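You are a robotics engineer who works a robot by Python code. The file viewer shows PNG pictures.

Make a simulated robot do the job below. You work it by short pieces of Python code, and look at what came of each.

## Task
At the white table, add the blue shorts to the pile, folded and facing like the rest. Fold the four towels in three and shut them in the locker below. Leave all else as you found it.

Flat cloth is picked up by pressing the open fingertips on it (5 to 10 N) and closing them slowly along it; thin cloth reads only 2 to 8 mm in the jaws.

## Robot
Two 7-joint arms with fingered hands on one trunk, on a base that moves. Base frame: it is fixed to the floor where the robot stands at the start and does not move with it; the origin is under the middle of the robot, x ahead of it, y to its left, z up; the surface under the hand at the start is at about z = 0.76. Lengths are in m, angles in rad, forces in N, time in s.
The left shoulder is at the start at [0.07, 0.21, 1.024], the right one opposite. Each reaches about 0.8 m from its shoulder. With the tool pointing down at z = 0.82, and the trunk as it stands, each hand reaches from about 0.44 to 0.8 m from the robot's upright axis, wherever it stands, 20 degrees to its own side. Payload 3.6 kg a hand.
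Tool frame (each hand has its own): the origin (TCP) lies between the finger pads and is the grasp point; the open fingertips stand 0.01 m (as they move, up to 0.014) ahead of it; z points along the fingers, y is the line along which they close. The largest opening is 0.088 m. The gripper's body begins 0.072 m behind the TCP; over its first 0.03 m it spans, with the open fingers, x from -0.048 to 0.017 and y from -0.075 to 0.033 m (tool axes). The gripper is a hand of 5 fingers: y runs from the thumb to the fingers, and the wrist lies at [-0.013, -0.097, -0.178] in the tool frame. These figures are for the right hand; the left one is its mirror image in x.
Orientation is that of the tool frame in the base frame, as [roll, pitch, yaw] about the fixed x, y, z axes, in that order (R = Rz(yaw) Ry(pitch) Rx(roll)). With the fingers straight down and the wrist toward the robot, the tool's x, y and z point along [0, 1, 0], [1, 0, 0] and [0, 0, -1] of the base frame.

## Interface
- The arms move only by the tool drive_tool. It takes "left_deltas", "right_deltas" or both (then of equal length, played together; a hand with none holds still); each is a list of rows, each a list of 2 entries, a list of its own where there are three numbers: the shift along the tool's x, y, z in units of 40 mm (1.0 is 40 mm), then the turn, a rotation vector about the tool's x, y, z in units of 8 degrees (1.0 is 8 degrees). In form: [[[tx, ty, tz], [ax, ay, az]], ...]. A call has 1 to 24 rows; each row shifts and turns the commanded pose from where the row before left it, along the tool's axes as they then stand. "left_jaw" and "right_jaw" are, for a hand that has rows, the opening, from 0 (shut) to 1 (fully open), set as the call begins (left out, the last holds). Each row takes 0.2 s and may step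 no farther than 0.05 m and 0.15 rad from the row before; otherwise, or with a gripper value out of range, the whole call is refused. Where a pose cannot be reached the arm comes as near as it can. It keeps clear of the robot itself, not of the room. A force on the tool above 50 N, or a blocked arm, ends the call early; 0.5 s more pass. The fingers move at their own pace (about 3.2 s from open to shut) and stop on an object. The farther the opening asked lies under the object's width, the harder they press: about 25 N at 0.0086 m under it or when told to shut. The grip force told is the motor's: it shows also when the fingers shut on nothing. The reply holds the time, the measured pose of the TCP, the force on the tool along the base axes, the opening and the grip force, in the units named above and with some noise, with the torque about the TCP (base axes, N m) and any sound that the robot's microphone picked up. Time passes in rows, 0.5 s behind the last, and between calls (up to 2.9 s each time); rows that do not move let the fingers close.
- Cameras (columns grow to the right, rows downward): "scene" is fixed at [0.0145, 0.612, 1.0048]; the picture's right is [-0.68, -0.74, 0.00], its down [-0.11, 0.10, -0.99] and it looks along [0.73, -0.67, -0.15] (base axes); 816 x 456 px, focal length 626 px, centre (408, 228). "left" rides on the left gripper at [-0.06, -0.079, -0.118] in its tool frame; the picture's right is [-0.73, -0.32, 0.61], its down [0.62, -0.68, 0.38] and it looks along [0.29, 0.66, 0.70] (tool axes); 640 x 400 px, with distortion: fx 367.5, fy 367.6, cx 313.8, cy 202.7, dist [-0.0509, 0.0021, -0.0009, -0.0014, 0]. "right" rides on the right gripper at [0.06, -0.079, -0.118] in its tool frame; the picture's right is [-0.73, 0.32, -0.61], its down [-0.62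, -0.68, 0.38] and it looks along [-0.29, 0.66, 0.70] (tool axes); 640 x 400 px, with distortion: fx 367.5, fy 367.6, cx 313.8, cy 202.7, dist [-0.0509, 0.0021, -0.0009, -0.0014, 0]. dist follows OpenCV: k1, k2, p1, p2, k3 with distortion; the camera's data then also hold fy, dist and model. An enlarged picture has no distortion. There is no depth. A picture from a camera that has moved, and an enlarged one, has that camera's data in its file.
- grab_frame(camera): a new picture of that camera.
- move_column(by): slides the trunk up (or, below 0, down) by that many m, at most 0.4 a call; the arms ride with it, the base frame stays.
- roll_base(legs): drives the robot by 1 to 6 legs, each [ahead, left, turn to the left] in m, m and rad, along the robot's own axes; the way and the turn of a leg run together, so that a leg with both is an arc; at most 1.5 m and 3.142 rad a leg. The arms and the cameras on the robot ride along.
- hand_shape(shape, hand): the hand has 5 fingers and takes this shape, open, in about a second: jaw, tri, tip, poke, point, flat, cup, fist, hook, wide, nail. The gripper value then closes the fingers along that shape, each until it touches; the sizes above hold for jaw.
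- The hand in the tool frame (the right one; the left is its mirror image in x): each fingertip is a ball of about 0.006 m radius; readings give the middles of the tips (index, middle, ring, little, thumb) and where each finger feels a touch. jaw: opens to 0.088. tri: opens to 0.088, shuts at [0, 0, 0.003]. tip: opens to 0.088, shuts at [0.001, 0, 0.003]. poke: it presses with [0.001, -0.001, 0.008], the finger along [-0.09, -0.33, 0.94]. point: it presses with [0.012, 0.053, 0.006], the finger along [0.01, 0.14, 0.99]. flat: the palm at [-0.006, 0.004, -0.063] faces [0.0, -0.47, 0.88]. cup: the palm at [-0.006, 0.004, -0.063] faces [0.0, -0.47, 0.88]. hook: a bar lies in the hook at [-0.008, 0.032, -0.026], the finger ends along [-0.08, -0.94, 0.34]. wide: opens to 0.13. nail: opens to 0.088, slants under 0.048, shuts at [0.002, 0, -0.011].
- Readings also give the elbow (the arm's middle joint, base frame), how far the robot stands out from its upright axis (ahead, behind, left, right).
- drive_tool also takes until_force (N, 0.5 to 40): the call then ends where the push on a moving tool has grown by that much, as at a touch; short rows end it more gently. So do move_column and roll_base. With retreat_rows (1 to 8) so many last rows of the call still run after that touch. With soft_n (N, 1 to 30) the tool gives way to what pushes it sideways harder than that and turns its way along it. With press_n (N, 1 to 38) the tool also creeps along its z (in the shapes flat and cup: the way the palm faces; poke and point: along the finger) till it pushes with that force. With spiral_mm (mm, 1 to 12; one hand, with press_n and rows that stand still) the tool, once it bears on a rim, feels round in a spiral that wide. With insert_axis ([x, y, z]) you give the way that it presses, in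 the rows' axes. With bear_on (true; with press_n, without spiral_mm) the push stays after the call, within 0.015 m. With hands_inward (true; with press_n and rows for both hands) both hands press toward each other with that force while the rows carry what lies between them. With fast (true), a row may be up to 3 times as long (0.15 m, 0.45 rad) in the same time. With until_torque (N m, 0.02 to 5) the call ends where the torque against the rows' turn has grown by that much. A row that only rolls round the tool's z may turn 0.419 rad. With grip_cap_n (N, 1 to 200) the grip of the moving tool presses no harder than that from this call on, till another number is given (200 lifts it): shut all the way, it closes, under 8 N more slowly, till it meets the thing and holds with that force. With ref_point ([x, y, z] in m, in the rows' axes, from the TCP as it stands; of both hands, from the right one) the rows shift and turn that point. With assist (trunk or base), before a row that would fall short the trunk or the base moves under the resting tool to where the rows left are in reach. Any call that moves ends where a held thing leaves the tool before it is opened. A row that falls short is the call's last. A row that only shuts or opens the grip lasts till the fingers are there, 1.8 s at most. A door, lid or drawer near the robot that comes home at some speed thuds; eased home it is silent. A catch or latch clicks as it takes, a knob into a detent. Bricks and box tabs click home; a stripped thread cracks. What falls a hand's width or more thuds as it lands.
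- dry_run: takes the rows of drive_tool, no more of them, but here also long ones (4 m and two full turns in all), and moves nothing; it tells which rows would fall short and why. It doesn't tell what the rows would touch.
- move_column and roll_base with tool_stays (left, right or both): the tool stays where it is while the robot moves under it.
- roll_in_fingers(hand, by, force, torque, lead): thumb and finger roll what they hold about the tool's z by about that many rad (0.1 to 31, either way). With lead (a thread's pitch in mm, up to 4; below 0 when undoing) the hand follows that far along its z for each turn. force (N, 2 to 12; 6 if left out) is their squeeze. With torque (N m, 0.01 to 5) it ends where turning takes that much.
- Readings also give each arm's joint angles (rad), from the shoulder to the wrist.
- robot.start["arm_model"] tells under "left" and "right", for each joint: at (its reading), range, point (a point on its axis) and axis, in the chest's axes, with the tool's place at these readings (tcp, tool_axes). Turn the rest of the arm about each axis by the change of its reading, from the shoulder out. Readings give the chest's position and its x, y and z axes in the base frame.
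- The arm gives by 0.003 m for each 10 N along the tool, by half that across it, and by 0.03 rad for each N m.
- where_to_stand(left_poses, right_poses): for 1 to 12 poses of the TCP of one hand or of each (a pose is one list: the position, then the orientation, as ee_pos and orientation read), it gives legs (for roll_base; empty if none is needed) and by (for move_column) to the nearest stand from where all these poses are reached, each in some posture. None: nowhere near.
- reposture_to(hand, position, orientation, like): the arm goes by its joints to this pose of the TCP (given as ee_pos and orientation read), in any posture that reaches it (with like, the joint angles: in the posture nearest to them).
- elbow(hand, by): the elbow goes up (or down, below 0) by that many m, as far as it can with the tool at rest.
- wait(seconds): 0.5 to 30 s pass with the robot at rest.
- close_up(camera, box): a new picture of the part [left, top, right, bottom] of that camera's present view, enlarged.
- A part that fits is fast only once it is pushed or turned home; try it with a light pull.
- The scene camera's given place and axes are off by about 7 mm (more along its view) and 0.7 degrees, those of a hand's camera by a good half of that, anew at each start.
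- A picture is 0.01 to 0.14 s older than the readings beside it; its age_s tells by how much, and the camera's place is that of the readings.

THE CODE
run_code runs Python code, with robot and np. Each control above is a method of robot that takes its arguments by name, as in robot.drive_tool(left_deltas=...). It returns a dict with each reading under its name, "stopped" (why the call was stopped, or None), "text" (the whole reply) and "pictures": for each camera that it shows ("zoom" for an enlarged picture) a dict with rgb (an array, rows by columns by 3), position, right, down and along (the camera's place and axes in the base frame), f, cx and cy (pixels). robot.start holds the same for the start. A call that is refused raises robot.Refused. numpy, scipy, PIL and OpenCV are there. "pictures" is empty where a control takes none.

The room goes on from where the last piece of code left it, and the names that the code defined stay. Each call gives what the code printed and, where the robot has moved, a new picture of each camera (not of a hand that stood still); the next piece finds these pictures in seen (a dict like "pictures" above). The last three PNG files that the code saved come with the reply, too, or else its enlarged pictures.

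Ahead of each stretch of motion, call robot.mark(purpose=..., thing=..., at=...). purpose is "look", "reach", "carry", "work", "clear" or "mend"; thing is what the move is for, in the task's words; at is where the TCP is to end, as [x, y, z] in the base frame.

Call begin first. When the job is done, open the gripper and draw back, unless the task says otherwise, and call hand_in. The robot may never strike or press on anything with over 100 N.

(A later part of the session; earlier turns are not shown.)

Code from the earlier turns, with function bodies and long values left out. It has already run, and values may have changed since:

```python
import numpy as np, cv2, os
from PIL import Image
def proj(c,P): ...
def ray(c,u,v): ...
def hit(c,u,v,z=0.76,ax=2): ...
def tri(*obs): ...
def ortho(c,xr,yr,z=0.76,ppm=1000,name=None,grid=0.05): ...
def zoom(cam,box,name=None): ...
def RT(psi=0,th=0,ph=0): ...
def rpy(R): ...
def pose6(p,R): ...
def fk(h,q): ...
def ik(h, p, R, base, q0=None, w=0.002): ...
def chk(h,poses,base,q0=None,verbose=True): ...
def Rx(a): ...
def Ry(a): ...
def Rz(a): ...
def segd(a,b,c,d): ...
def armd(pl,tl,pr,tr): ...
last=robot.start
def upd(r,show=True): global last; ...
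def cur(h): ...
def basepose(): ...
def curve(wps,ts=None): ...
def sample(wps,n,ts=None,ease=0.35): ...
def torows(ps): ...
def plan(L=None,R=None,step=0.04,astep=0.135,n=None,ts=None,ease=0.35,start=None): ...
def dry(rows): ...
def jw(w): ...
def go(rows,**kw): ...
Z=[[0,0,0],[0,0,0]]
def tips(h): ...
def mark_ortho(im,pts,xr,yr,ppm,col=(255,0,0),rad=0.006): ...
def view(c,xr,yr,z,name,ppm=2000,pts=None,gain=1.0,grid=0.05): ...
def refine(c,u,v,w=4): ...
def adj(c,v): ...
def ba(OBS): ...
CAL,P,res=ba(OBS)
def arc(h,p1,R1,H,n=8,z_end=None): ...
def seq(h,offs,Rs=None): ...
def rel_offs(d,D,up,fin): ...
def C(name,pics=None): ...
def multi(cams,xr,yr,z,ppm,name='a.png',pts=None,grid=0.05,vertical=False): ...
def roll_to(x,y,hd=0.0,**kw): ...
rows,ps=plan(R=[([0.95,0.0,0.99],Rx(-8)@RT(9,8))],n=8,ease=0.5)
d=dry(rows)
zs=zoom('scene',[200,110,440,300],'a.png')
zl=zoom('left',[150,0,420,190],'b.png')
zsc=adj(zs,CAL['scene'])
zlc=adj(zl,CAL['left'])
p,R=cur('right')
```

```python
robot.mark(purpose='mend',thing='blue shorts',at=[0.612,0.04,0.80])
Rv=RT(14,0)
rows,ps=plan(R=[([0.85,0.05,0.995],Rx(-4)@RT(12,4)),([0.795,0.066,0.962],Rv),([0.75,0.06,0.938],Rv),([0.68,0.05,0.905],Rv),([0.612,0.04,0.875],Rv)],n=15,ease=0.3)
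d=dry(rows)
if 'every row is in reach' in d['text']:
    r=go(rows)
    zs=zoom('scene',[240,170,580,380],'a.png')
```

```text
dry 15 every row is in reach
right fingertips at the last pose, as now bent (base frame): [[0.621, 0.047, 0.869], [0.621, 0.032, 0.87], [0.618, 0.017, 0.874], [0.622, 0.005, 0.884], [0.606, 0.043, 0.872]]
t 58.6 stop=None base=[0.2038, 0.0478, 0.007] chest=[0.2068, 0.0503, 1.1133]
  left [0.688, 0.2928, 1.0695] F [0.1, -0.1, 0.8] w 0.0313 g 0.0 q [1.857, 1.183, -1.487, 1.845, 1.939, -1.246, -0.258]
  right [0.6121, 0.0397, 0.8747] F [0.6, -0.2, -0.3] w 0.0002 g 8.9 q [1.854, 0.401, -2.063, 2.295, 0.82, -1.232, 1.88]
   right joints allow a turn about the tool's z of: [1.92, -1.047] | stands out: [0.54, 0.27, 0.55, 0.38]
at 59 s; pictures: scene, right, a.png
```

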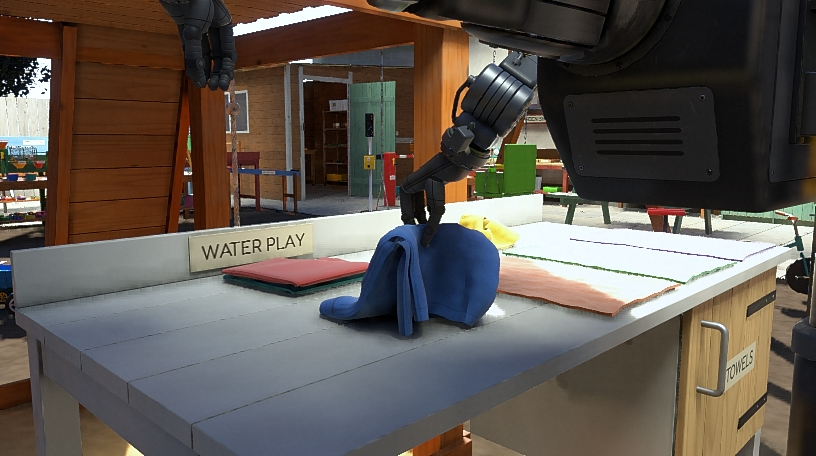

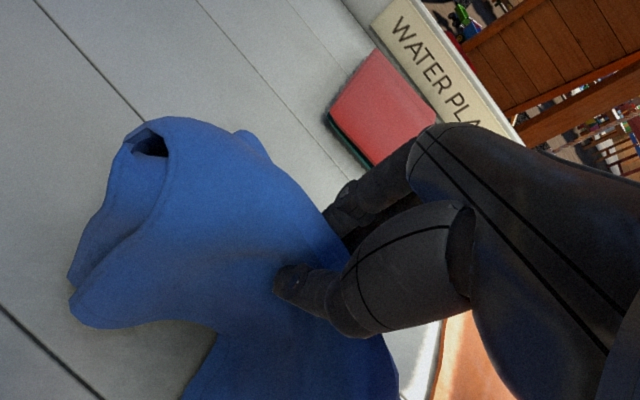

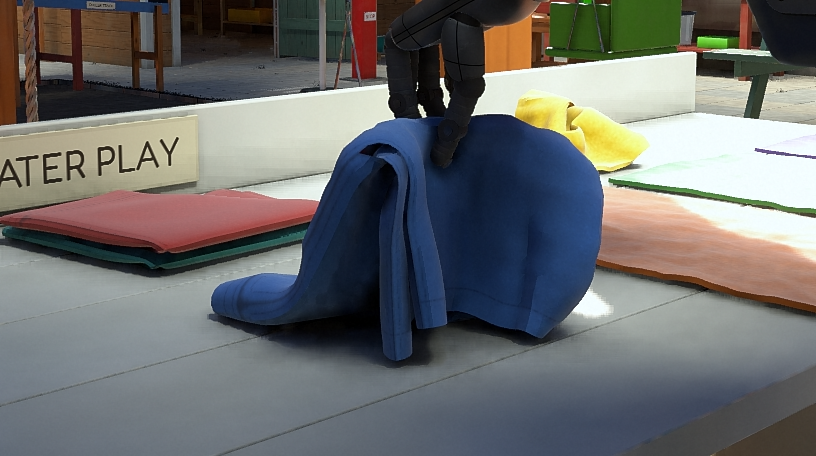

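```python
rows,ps=plan(R=[([0.642,0.056,0.862],Rv),([0.660,0.064,0.835],RT(14,-3))],n=7,ease=0.3)
d=dry(rows)
if 'every row is in reach' in d['text']:
    r=go(rows)
    zs=zoom('scene',[240,200,540,380],'a.png')
    Image.fromarray(robot.grab_frame(camera='left')['pictures']['left']['rgb']).save('b.png')
```

```text
dry 7 every row is in reach
right fingertips at the last pose, as now bent (base frame): [[0.669, 0.071, 0.829], [0.668, 0.056, 0.83], [0.666, 0.042, 0.834], [0.671, 0.029, 0.844], [0.653, 0.067, 0.833]]
t 63.7 stop=None base=[0.2038, 0.0478, 0.007] chest=[0.2068, 0.0505, 1.1118]
  left [0.6879, 0.2927, 1.0696] F [0.0, 0.0, 0.6] w 0.0313 g 0.0 q [1.861, 1.182, -1.485, 1.843, 1.941, -1.25, -0.258]
  right [0.6605, 0.0637, 0.8342] F [0.0, -0.2, 0.6] w 0.0002 g 9.2 q [1.766, 0.305, -2.087, 2.014, 0.876, -1.093, 1.745]
   right joints allow a turn about the tool's z of: [1.745, -0.873] | stands out: [0.54, 0.27, 0.55, 0.34]
at 64 s; pictures: scene, right, a.png, b.png
```

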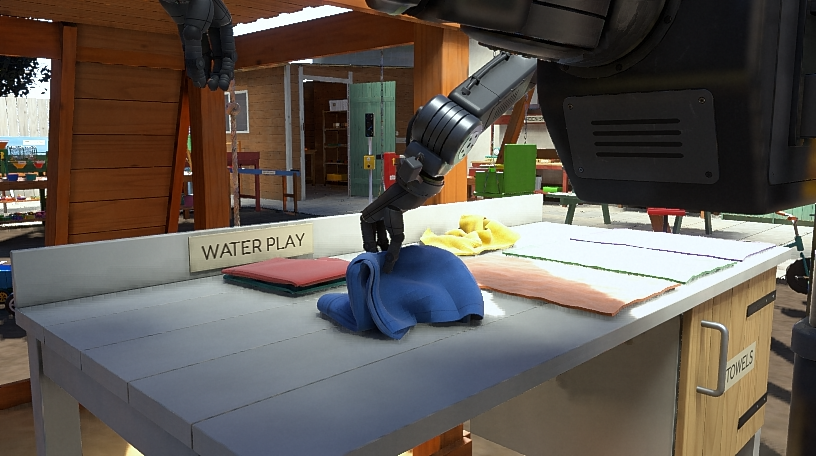

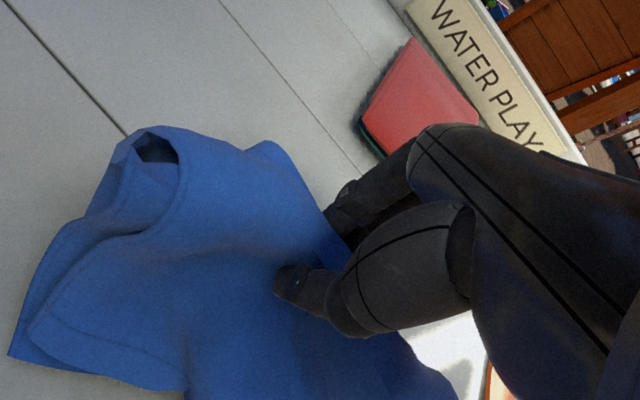

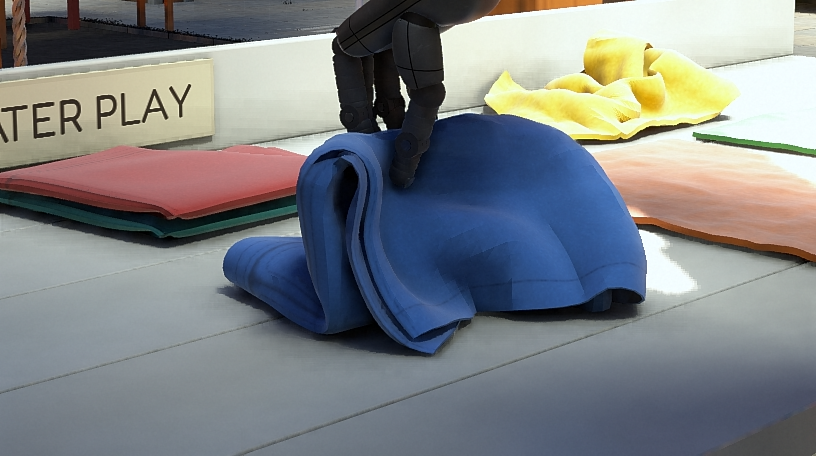

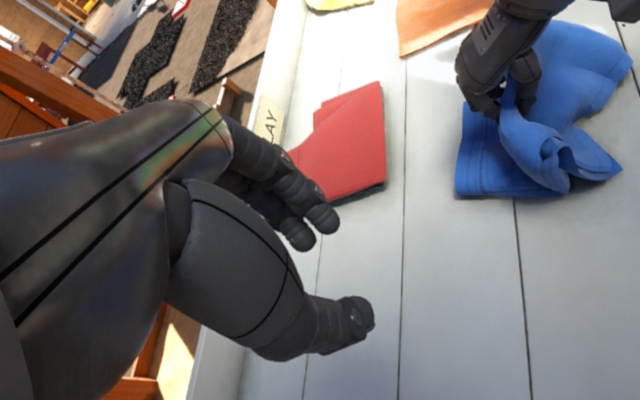

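```python
rows,ps=plan(R=[([0.682,0.076,0.815],RT(14,-3)),([0.680,0.076,0.802],RT(14,-3)),([0.64,0.07,0.798],RT(14,-3)),([0.595,0.062,0.792],RT(14,0))],n=12,ease=0.2,ts=[0,0.28,0.4,0.68,1])
d=dry(rows)
if 'every row is in reach' in d['text']:
    r=go(rows)
    zs=zoom('scene',[280,220,580,400],'a.png')
    Image.fromarray(robot.grab_frame(camera='left')['pictures']['left']['rgb']).save('b.png')
```

```text
dry 12 every row is in reach
right fingertips at the last pose, as now bent (base frame): [[0.603, 0.07, 0.787], [0.603, 0.055, 0.788], [0.6, 0.04, 0.792], [0.605, 0.028, 0.802], [0.588, 0.066, 0.79]]
t 69.4 stop=None base=[0.2038, 0.0478, 0.007] chest=[0.2068, 0.0505, 1.1122]
  left [0.688, 0.2927, 1.0695] F [-0.2, -0.1, 0.5] w 0.0313 g 0.1 q [1.859, 1.182, -1.487, 1.843, 1.941, -1.248, -0.258]
  right [0.5946, 0.0629, 0.7927] F [1.6, -0.3, 1.0] w 0.0002 g 8.9 q [1.63, 0.274, -2.149, 2.194, 0.595, -1.278, 2.005]
   right joints allow a turn about the tool's z of: [1.396, -1.396] | stands out: [0.54, 0.27, 0.55, 0.34]
at 70 s; pictures: scene, right, a.png, b.png
```

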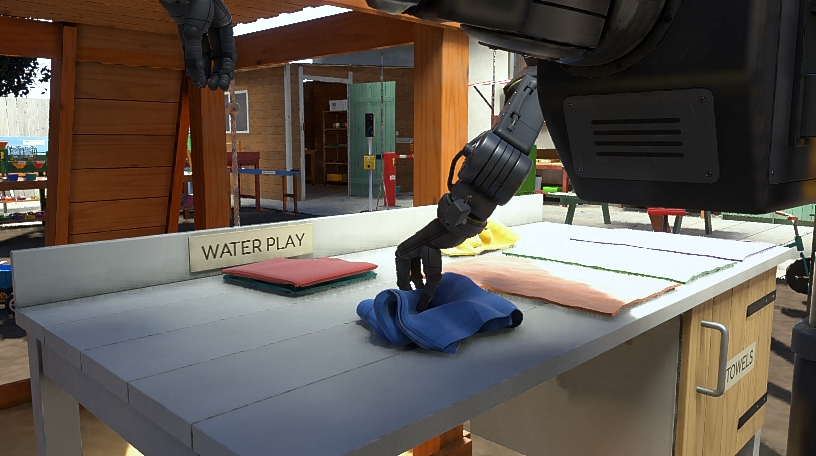

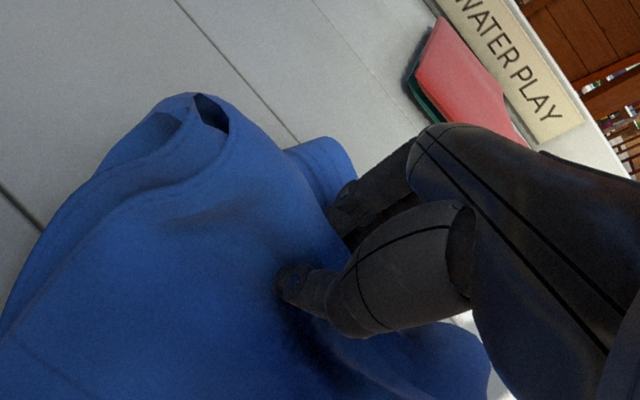

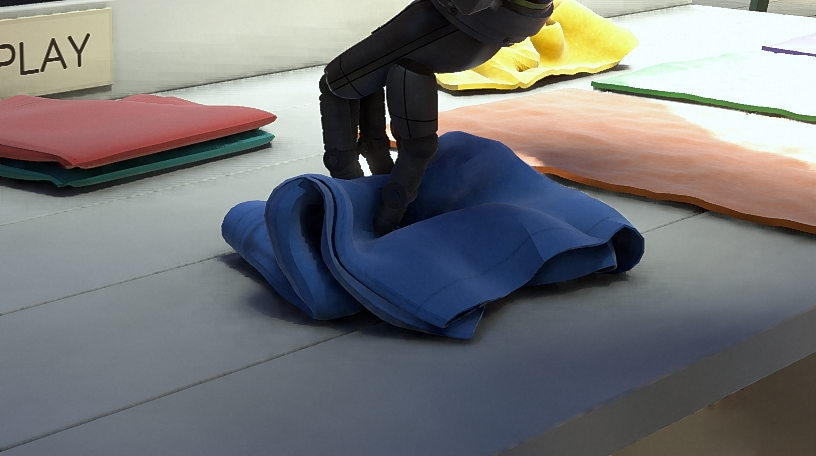

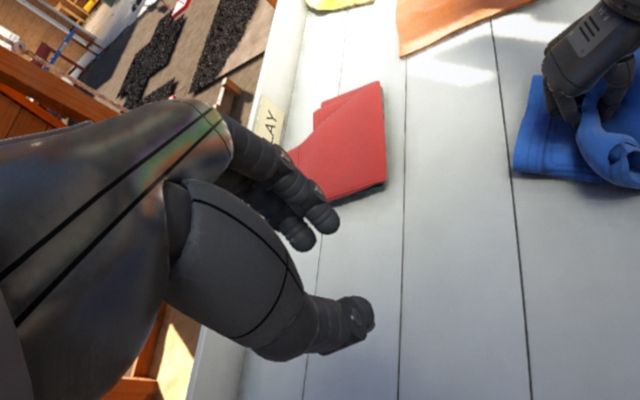

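```python
robot.mark(purpose='mend',thing='blue shorts',at=[0.63,0.07,0.87])
offs=[[0,0,0]]*2+[[0,0,0.002*k] for k in range(1,6)]+[[0.003,0.001,0.022],[0.008,0.002,0.04],[0.018,0.004,0.06],[0.03,0.006,0.075]]
r=go(dict(right_deltas=seq('right',offs)),right_jaw=jw(0.05),grip_cap_n=200)
zs=zoom('scene',[280,220,580,400],'a.png')
Lc=adj(robot.grab_frame(camera='left')['pictures']['left'],CAL['left'])
multi([Lc,'right'],(0.4,0.9),(-0.15,0.25),0.775,1400,'b.png',pts=tips('right'))
```

```text
t 73.2 stop=None base=[0.2038, 0.0478, 0.007] chest=[0.2068, 0.0505, 1.1128]
  left [0.688, 0.2928, 1.0695] F [0.1, 0.4, 0.3] w 0.0313 g 0.0 q [1.859, 1.182, -1.487, 1.843, 1.939, -1.248, -0.258]
  right [0.6247, 0.0689, 0.8674] F [0.4, -0.2, -0.4] w 0.0485 g 0.1 q [1.803, 0.323, -2.025, 2.185, 0.843, -1.225, 1.855]
   right joints allow a turn about the tool's z of: [1.92, -1.047] | stands out: [0.54, 0.27, 0.55, 0.35]
at 73 s; pictures: scene, right, a.png, b.png
```

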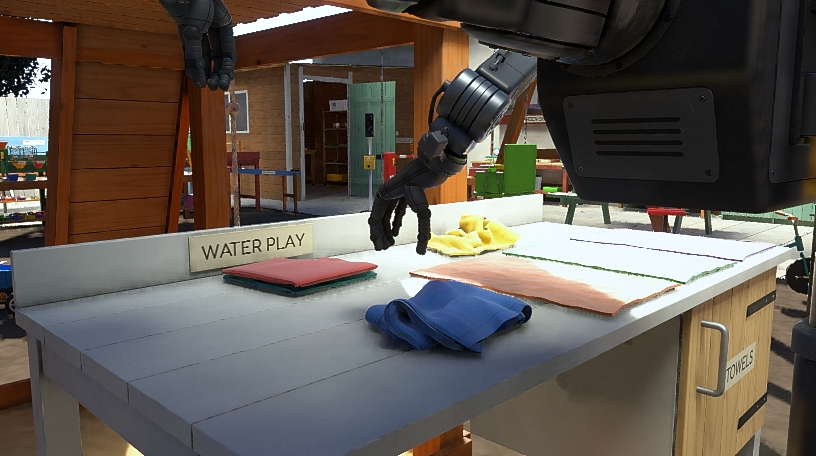

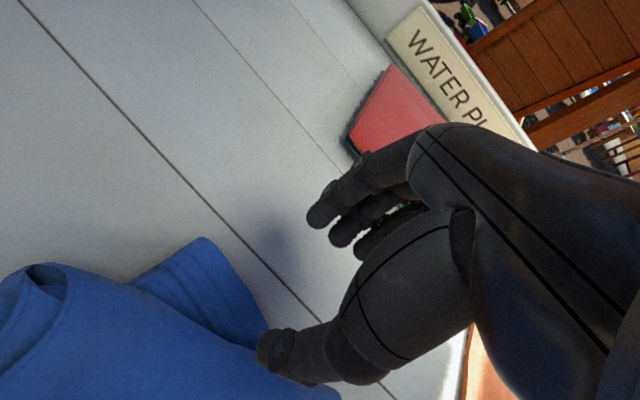

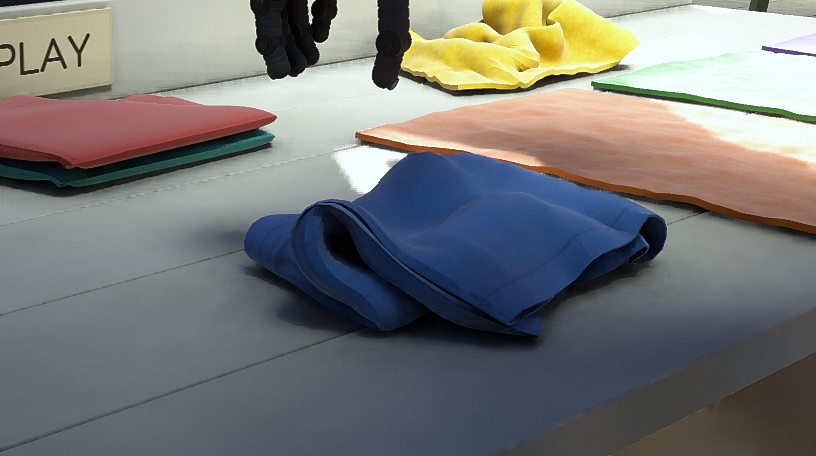

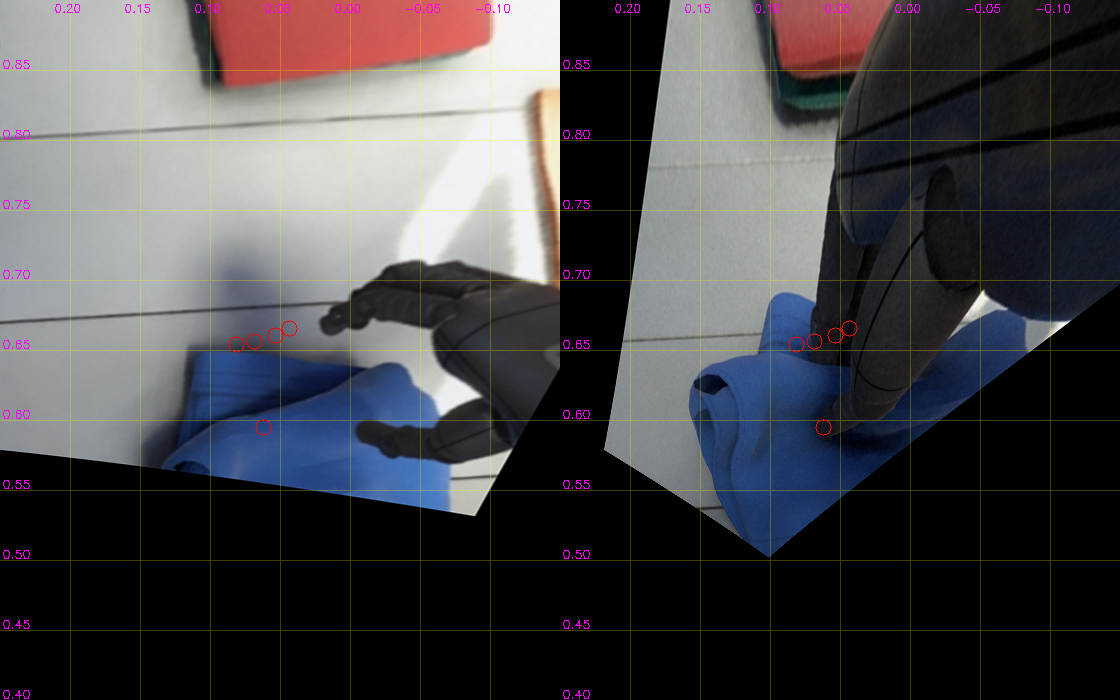

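```python
def G(name): return adj(robot.grab_frame(camera=name)['pictures'][name],CAL[name])
def C(name,pics=None): return adj(pics[name],CAL[name]) if pics is not None else G(name)
zsc=adj(zs,CAL['scene'])
print('hem left low',hit(zsc,540,336,0.763),'hem left top',hit(zsc,505,325,0.768),'belly',hit(zsc,385,332,0.763),'hem right',hit(zsc,650,262,0.764))
RLd=RT(-80); RRh=RT(55)
rows,ps=plan(L=[([0.67,0.19,0.95],RT(-70)),([0.628,0.088,0.825],RLd)],R=[([0.55,0.035,0.875],RT(38)),([0.498,0.035,0.835],RRh)],ts=[0,0.55,1],step=0.04)
d=dry(rows)
if 'every row is in reach' in d['text']:
    robot.mark(purpose='mend',thing='blue shorts',at=[0.628,0.088,0.825])
    r=go(rows,left_jaw=jw(0.014),right_jaw=jw(0.014))
    multi(['left','right'],(0.4,0.75),(-0.12,0.2),0.775,1800,'a.png',pts=np.r_[tips('right'),tips('left')])
```

```text
hem left low [0.475 0.077 0.763] hem left top [0.486 0.088 0.768] belly [0.526 0.125 0.763] hem right [ 0.509 -0.049  0.764]
dry 10 right hand would fall short: row 7, 8 (row 7: joint 4 at its end (1 is at the shoulder); short by 0.009 m and 0.035 rad; the last pose is in reach with the trunk moved by 0.05 m; with assist the robot looks for a place from which the rows are in reach)
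left fingertips at the last pose, as now bent (base frame): [[0.626, 0.066, 0.821], [0.64, 0.069, 0.822], [0.654, 0.07, 0.825], [0.667, 0.071, 0.835], [0.624, 0.109, 0.823]]
right fingertips at the last pose, as now bent (base frame): [[0.512, 0.063, 0.831], [0.523, 0.055, 0.832], [0.535, 0.047, 0.835], [0.546, 0.042, 0.845], [0.481, 0.009, 0.833]]
at 73 s; pictures: scene
```

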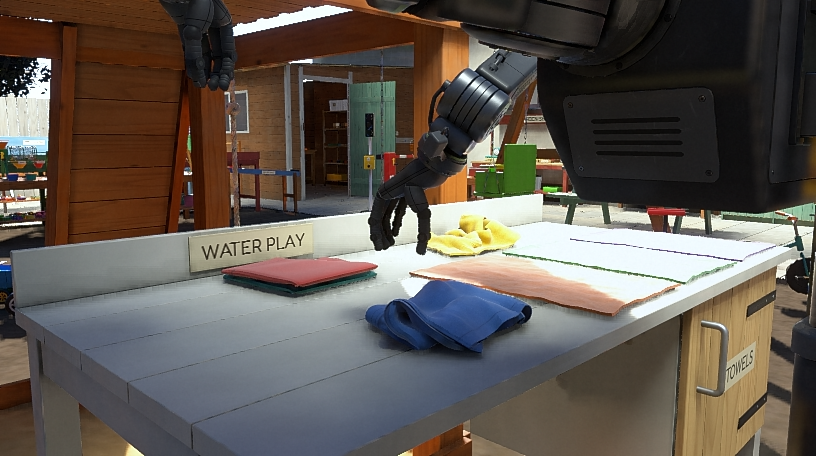

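```python
zl=adj(zoom('left',[480,40,640,220],'a.png'),CAL['left'])
zr=adj(zoom('right',[0,190,340,400],'b.png'),CAL['right'])
zs=adj(zoom('scene',[355,265,545,365],'c.png'),CAL['scene'])
```

```text
at 73 s; pictures: a.png, b.png, c.png
```

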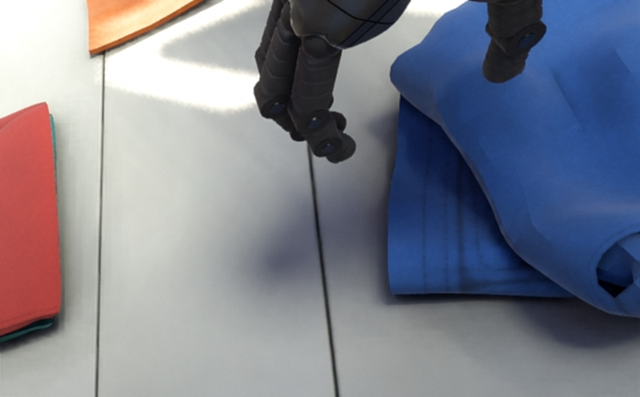

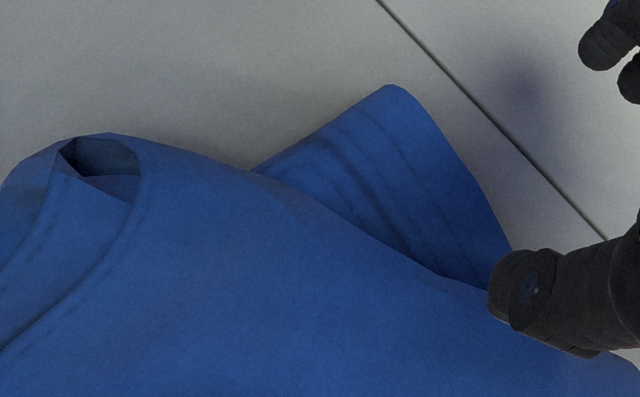

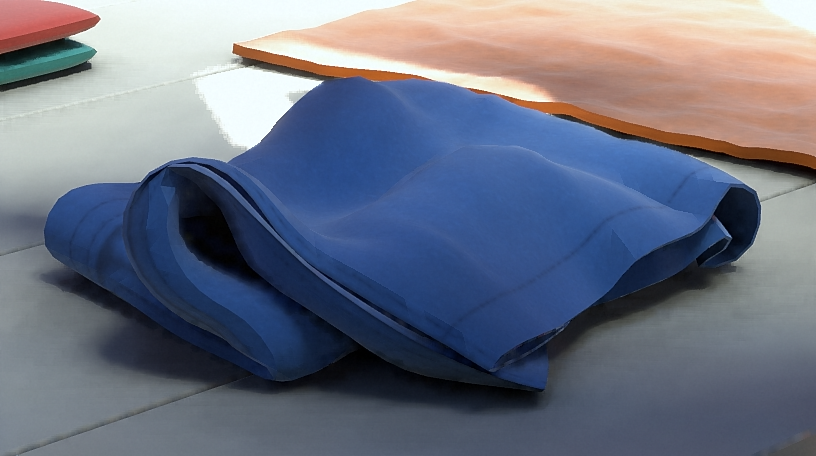

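```python
def press_close(hands,n_press=8,cap=200,show=True):
    # hands are near the cloth: settle the push, then shut
    for k in range(3):
        if all(last[h+'_force'][2]>0.62*n_press for h in hands): break
        go({h+'_deltas':[Z]*3 for h in hands},press_n=n_press)
    return go({h+'_deltas':[Z]*8 for h in hands},press_n=n_press,grip_cap_n=cap,**{h+'_jaw':0 for h in hands})
robot.mark(purpose='mend',thing='blue shorts',at=[0.619,0.074,0.773])
Rw_=RT(-10)
rows,ps=plan(R=[([0.630,0.074,0.82],Rw_),([0.626,0.074,0.795],Rw_),([0.619,0.074,0.783],Rw_)],n=7,ease=0.2,ts=[0,0.55,0.8,1])
d=dry(rows)
if 'every row is in reach' in d['text']:
    r=go(rows,right_jaw=jw(0.032))
    r=go(dict(right_deltas=[Z]*4),press_n=7)
    zs=adj(zoom('scene',[335,245,545,365],'a.png'),CAL['scene'])
    zl=adj(zoom('left',[480,40,640,220],'b.png'),CAL['left'])
```

```text
dry 7 every row is in reach
right fingertips at the last pose, as now bent (base frame): [[0.651, 0.073, 0.779], [0.648, 0.059, 0.78], [0.646, 0.045, 0.783], [0.646, 0.033, 0.793], [0.589, 0.079, 0.781]]
t 75.0 stop=None base=[0.2038, 0.0478, 0.007] chest=[0.2068, 0.0509, 1.1118]
  left [0.688, 0.2929, 1.0696] F [0.0, -0.1, 0.5] w 0.0313 g 0.1 q [1.861, 1.18, -1.487, 1.843, 1.941, -1.25, -0.257]
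  right [0.6192, 0.0739, 0.7832] F [0.6, 0.1, 2.0] w 0.0302 g 0.2 q [1.726, 0.024, -2.225, 1.998, 0.887, -1.347, 2.388]
   right joints allow a turn about the tool's z of: [1.222, -4.538] | stands out: [0.54, 0.27, 0.55, 0.28]
t 76.3 stop=None base=[0.2038, 0.0478, 0.007] chest=[0.2068, 0.0509, 1.1118]
  left [0.688, 0.2928, 1.0695] F [-0.6, -0.3, 0.7] w 0.0313 g 0.1 q [1.861, 1.18, -1.487, 1.843, 1.941, -1.25, -0.257]
  right [0.6193, 0.0738, 0.7799] F [0.8, 0.6, 1.6] w 0.03 g 0.1 q [1.719, 0.024, -2.229, 1.991, 0.881, -1.344, 2.388]
   left_mean force: [-0.27, 0.0, 0.63] | right_mean force: [0.93, 0.35, 1.96] | right joints allow a turn about the tool's z of: [1.222, -4.538] | stands out: [0.54, 0.27, 0.55, 0.28]
at 77 s; pictures: scene, right, a.png, b.png
```

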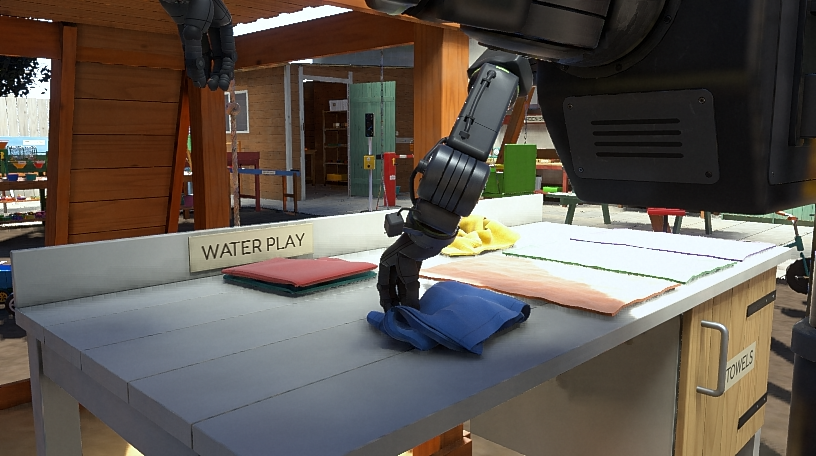

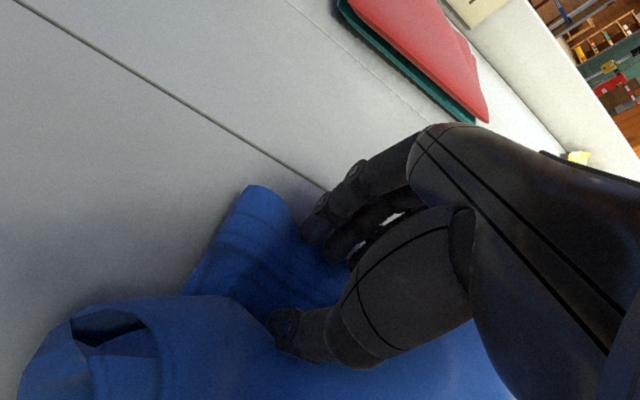

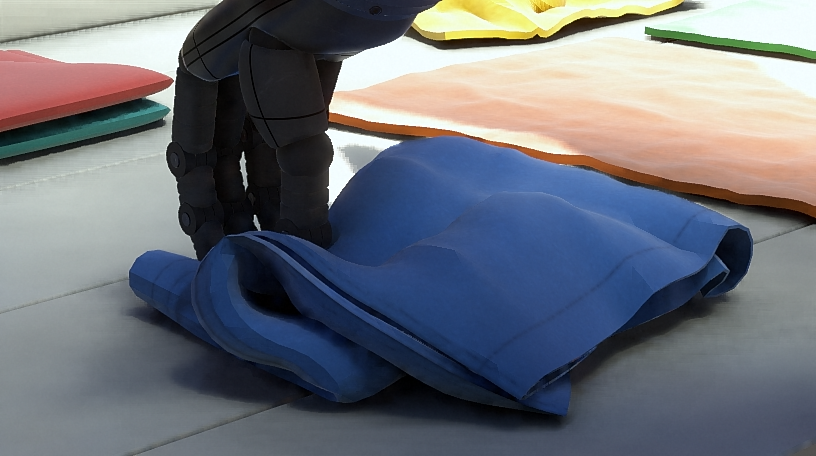

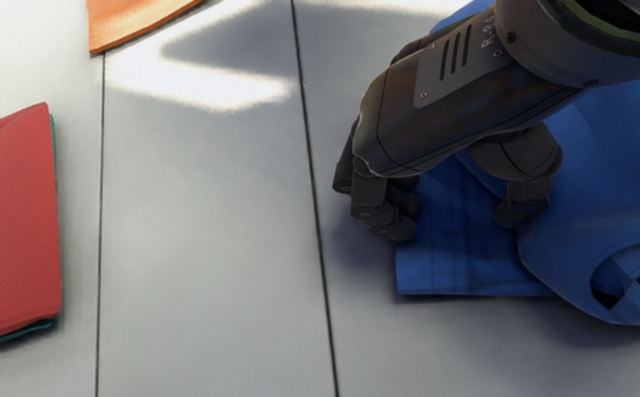

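```python
rows=seq('right',[[0.001,0.001,-0.002],[0.001,0.002,-0.004]])+[Z]*4
r=go(dict(right_deltas=rows),press_n=7,right_jaw=jw(0.026))
Image.fromarray(G('right')['rgb']).save('b.png')
r=press_close(['right'],7)
print(r['right_fingertips'])
zs=adj(zoom('scene',[335,245,545,365],'a.png'),CAL['scene'])
zl=adj(zoom('left',[480,40,640,220],'c.png'),CAL['left'])
```

```text
t 81.5 stop=None base=[0.2038, 0.0478, 0.007] chest=[0.2064, 0.0506, 1.1119]
  left [0.6878, 0.2927, 1.0695] F [-0.3, 0.1, 0.7] w 0.0313 g 0.0 q [1.859, 1.18, -1.487, 1.841, 1.941, -1.25, -0.258]
  right [0.6208, 0.0757, 0.7733] F [2.4, -1.5, 7.8] w 0.013 g 0.9 q [1.7, 0.014, -2.236, 1.97, 0.866, -1.342, 2.388]
   left_mean force: [-0.29, 0.01, 0.68] | right_mean force: [1.84, -1.1, 4.83] | right joints allow a turn about the tool's z of: [1.222, -4.887] | stands out: [0.54, 0.27, 0.55, 0.28]
t 82.7 stop=stopped in row 3 (right hand): the held thing left the tool; the commanded pose is now the measured one base=[0.2038, 0.0478, 0.007] chest=[0.2064, 0.0506, 1.1118]
  left [0.6877, 0.2926, 1.0698] F [-0.4, 0.1, 0.4] w 0.0313 g 0.0 q [1.861, 1.18, -1.487, 1.843, 1.941, -1.25, -0.257]
  right [0.6204, 0.0753, 0.7735] F [1.5, -0.7, 5.1] w 0.0 g 0.1 q [1.7, 0.016, -2.236, 1.972, 0.867, -1.342, 2.386]
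   left_mean force: [-0.27, 0.03, 0.72] | right_mean force: [1.74, -0.74, 3.88] | right joints allow a turn about the tool's z of: [1.222, -4.712] | stands out: [0.54, 0.27, 0.55, 0.28] | stopped in row 3 (right hand): the held thing left the tool; the commanded pose is now the measured one
[[0.0047, 0.003, 0.0028], [-0.0102, 0.0043, 0.0029], [-0.0224, -0.0004, -0.0002], [-0.0361, 0.0028, -0.0111], [-0.001, 0.0077, -0.0034]]
at 83 s; pictures: scene, right, b.png, a.png, c.png
```

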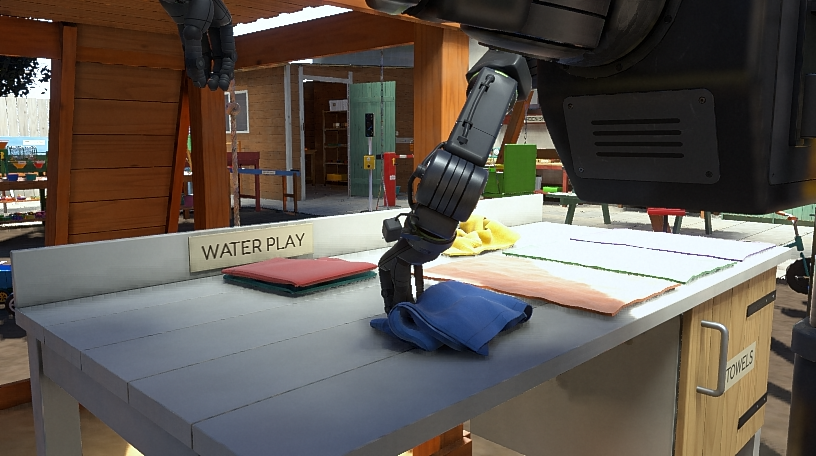

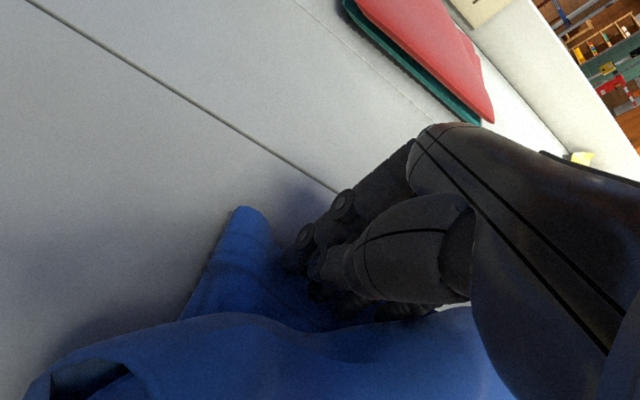

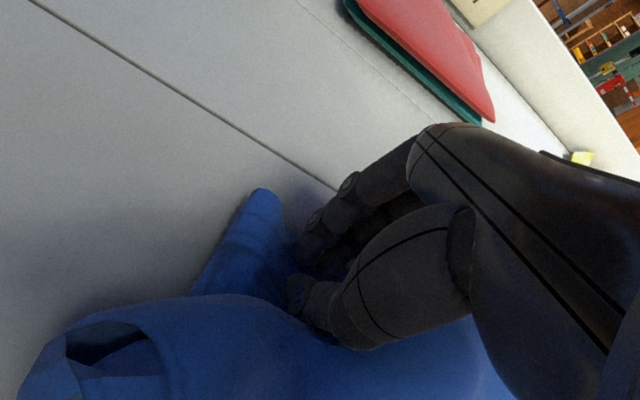

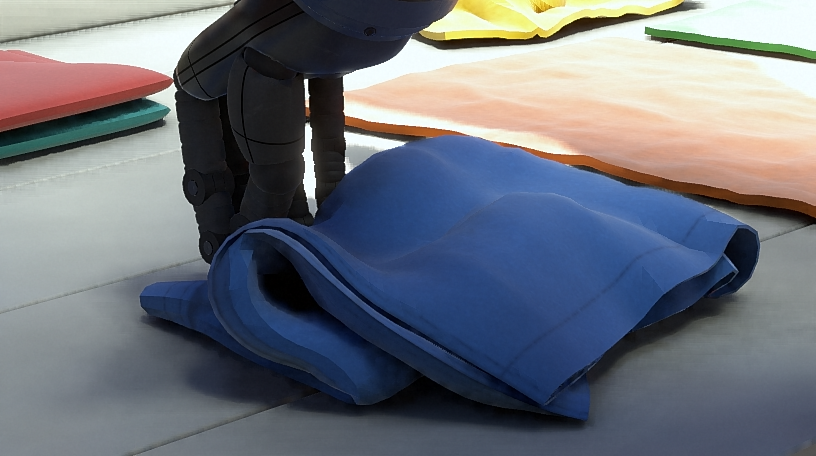

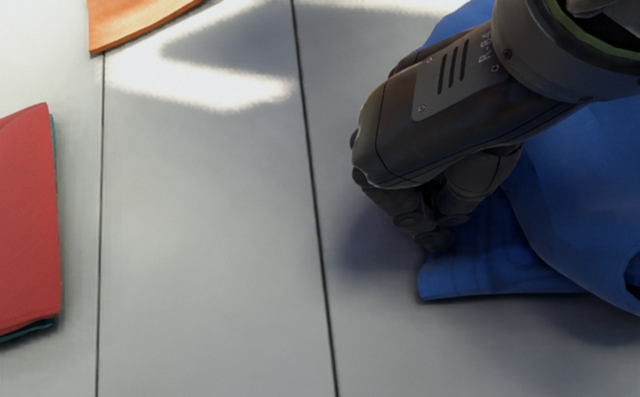

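```python
for n,uv,z in [('waist corner',(420,298),0.77),('left edge',(580,293),0.77),('apex1',(500,195),0.795),('apex2',(522,252),0.795),('apex3',(585,295),0.795)]: print(n,hit(zl,*uv,z))
print(tri((zl,420,297),(zs,140,300)))
multi([zl],(0.52,0.72),(-0.02,0.16),0.775,4000,'a.png',pts=tips('right'),grid=0.02)
```

```text
waist corner [0.637 0.113 0.77 ]
left edge [0.577 0.121 0.77 ]
apex1 [0.6   0.077 0.795]
apex2 [0.595 0.109 0.795]
apex3 [0.577 0.134 0.795]
(array([0.637, 0.111, 0.768]), [np.float64(7.109133326656773e-05), np.float64(7.109133326659375e-05)])
at 83 s; pictures: a.png
```

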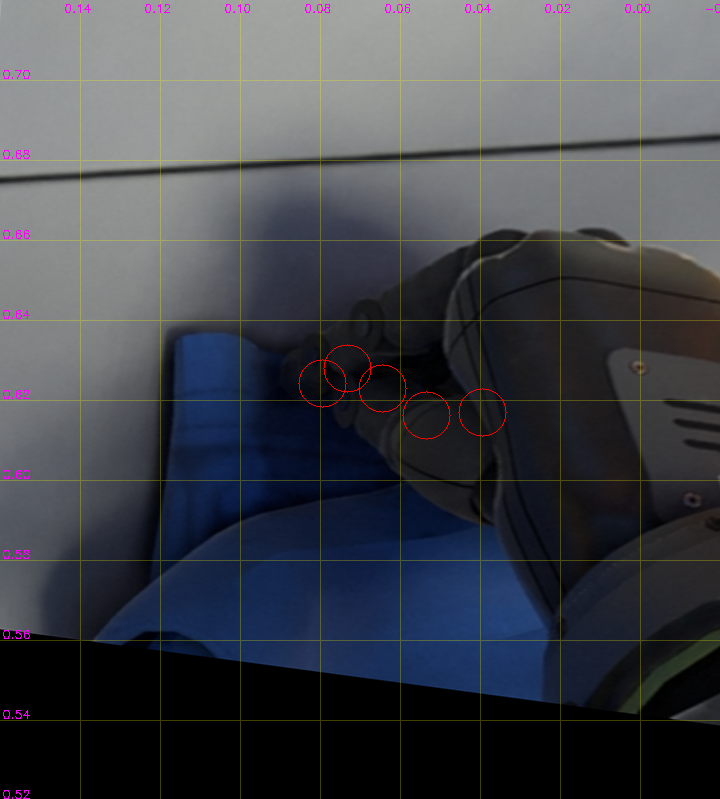

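```python
robot.mark(purpose='mend',thing='blue shorts',at=[0.618,0.078,0.773])
Rp=RT(85)
rows,ps=plan(R=[([0.628,0.075,0.80],RT(0)),([0.634,0.076,0.822],RT(45)),([0.626,0.078,0.808],Rp),([0.618,0.078,0.786],Rp)],ts=[0,0.17,0.5,0.85,1],ease=0.1,astep=0.145)
d=dry(rows)
if 'every row is in reach' in d['text']:
    r=go(rows,right_jaw=jw(0.044))
    Image.fromarray(G('right')['rgb']).save('b.png')
    zl=adj(zoom('left',[480,40,640,220],'c.png'),CAL['left'])
    multi([zl],(0.52,0.72),(-0.02,0.16),0.775,4000,'a.png',pts=tips('right'),grid=0.02)
```

```text
dry 18 every row is in reach
right fingertips at the last pose, as now bent (base frame): [[0.612, 0.082, 0.78], [0.627, 0.078, 0.78], [0.641, 0.074, 0.784], [0.654, 0.075, 0.794], [0.619, 0.086, 0.784]]
t 87.3 stop=None base=[0.2038, 0.0478, 0.007] chest=[0.2071, 0.0504, 1.1113]
  left [0.6881, 0.2927, 1.0696] F [-0.1, 0.1, 0.6] w 0.0313 g 0.0 q [1.861, 1.18, -1.485, 1.841, 1.941, -1.251, -0.257]
  right [0.618, 0.078, 0.7846] F [0.4, -0.2, 0.5] w 0.043 g 0.1 q [1.923, 0.164, -2.525, 1.88, 0.63, 0.012, 1.087]
   right joints allow a turn about the tool's z of: [2.967, -2.443] | stands out: [0.54, 0.27, 0.55, 0.31]
at 87 s; pictures: scene, right, b.png, c.png, a.png
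```

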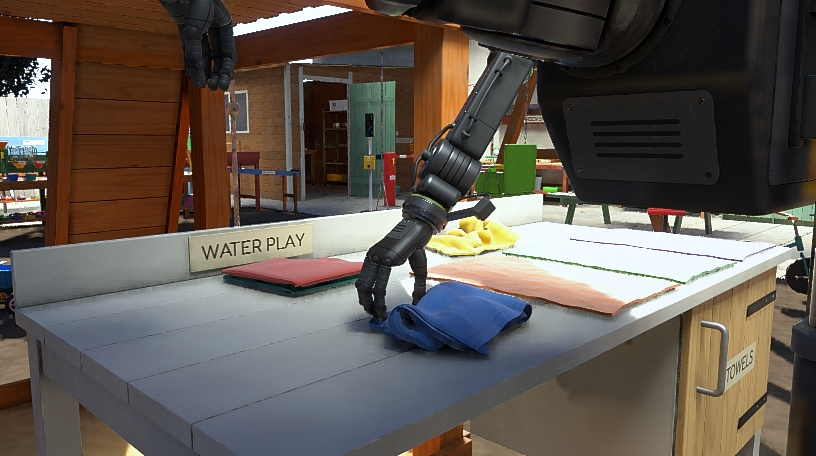

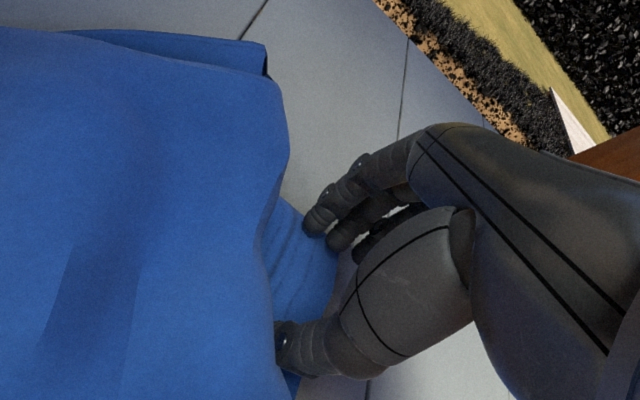

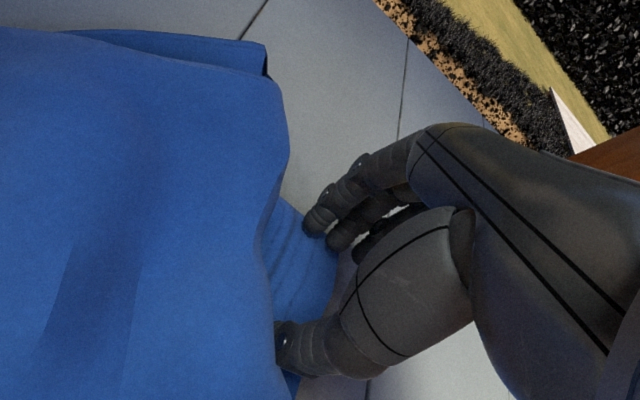

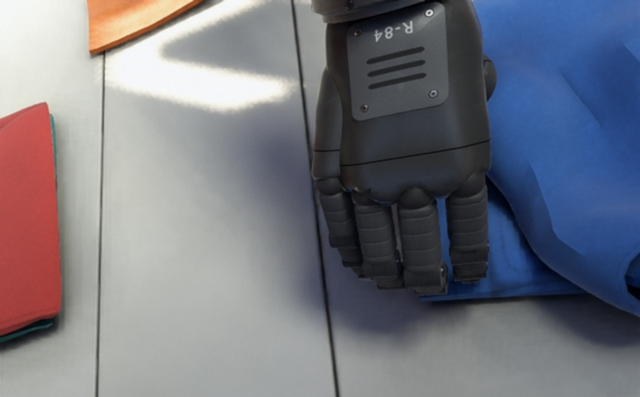

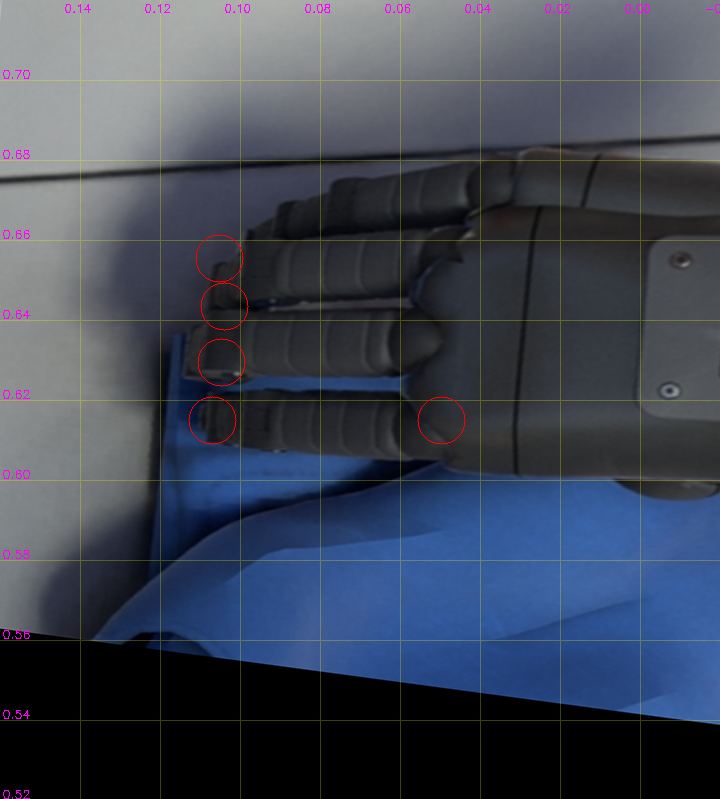

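```python
rows=seq('right',[[-0.002,-0.003,-0.004],[-0.002,-0.003,-0.008]])+[Z]*4
r=go(dict(right_deltas=rows),press_n=7)
r=press_close(['right'],7)
print(r['right_fingertips'])
zs=adj(zoom('scene',[335,245,545,365],'a.png'),CAL['scene'])
```

```text
t 89.0 stop=None base=[0.2038, 0.0478, 0.007] chest=[0.2062, 0.0504, 1.1113]
  left [0.6877, 0.2928, 1.0697] F [0.0, -0.3, 0.9] w 0.0313 g 0.1 q [1.861, 1.18, -1.485, 1.841, 1.941, -1.25, -0.258]
  right [0.6156, 0.0757, 0.7746] F [0.2, 0.2, 6.3] w 0.0439 g 0.1 q [1.887, 0.18, -2.52, 1.873, 0.616, -0.002, 1.072]
   left_mean force: [-0.12, -0.06, 0.75] | right_mean force: [0.25, 0.06, 6.73] | right joints allow a turn about the tool's z of: [2.967, -2.967] | stands out: [0.54, 0.27, 0.55, 0.31]
t 93.0 stop=None base=[0.2038, 0.0478, 0.007] chest=[0.2063, 0.0503, 1.1113]
  left [0.6877, 0.2927, 1.0697] F [0.0, 0.0, 0.8] w 0.0313 g 0.1 q [1.861, 1.18, -1.485, 1.841, 1.941, -1.25, -0.258]
  right [0.6165, 0.0751, 0.7755] F [-0.4, 0.0, 7.2] w 0.0 g 25.2 q [1.89, 0.182, -2.52, 1.873, 0.616, -0.002, 1.072]
   left_mean force: [-0.11, -0.19, 0.77] | right_mean force: [0.04, 0.0, 6.76] | right joints allow a turn about the tool's z of: [2.967, -2.967] | stands out: [0.54, 0.27, 0.55, 0.31]
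[[0.005, 0.0014, 0.0027], [-0.009, 0.0024, 0.0042], [-0.023, -0.0006, 0.0005], [-0.0358, 0.0009, -0.011], [0.0005, -0.0147, 0.003]]
at 93 s; pictures: scene, right, a.png
```

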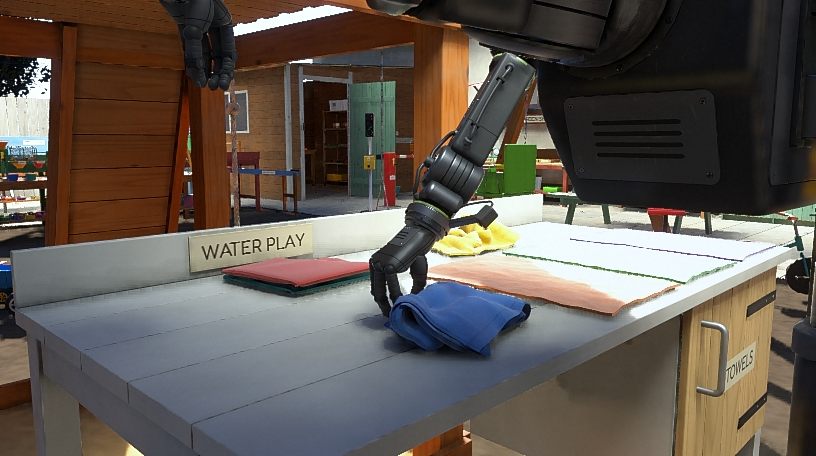

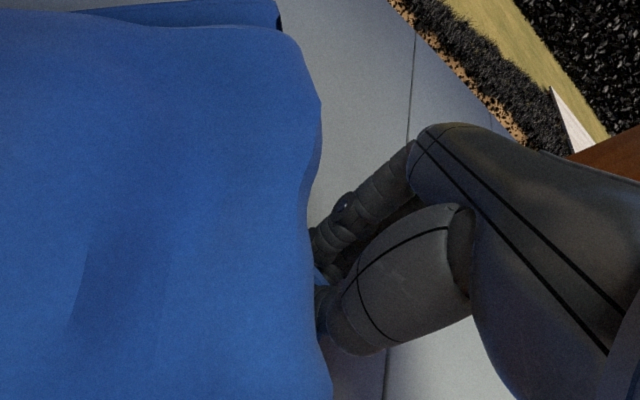

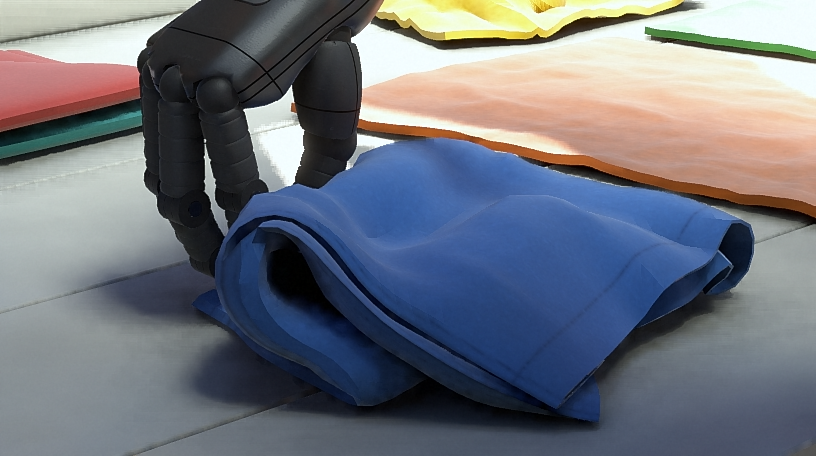

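```python
robot.mark(purpose='mend',thing='blue shorts',at=[0.68,0.088,0.965])
rows,ps=plan(R=[([0.632,0.079,0.815],Rp),([0.655,0.084,0.89],Rp),([0.68,0.088,0.965],Rp)],n=12,ease=0.4)
d=dry(rows)
if 'every row is in reach' in d['text']:
    r=go(rows)
    zs=adj(zoom('scene',[280,120,600,380],'a.png'),CAL['scene'])
    Image.fromarray(G('left')['rgb']).save('b.png')
```

```text
dry 12 every row is in reach
right fingertips at the last pose, as now bent (base frame): [[0.675, 0.091, 0.959], [0.689, 0.089, 0.958], [0.703, 0.085, 0.961], [0.716, 0.085, 0.973], [0.679, 0.074, 0.959]]
t 96.1 stop=None base=[0.2038, 0.0478, 0.007] chest=[0.2069, 0.0506, 1.1112]
  left [0.688, 0.2928, 1.0696] F [-0.2, 0.3, 0.6] w 0.0313 g 0.1 q [1.861, 1.18, -1.485, 1.841, 1.941, -1.251, -0.257]
  right [0.6798, 0.0884, 0.9624] F [0.1, -0.1, -0.6] w 0.0 g 25.5 q [2.32, 0.154, -2.485, 1.721, 0.061, 0.482, 1.918]
   right joints allow a turn about the tool's z of: [0.349, -1.047] | stands out: [0.54, 0.27, 0.55, 0.3]
at 96 s; pictures: scene, right, a.png, b.png
```

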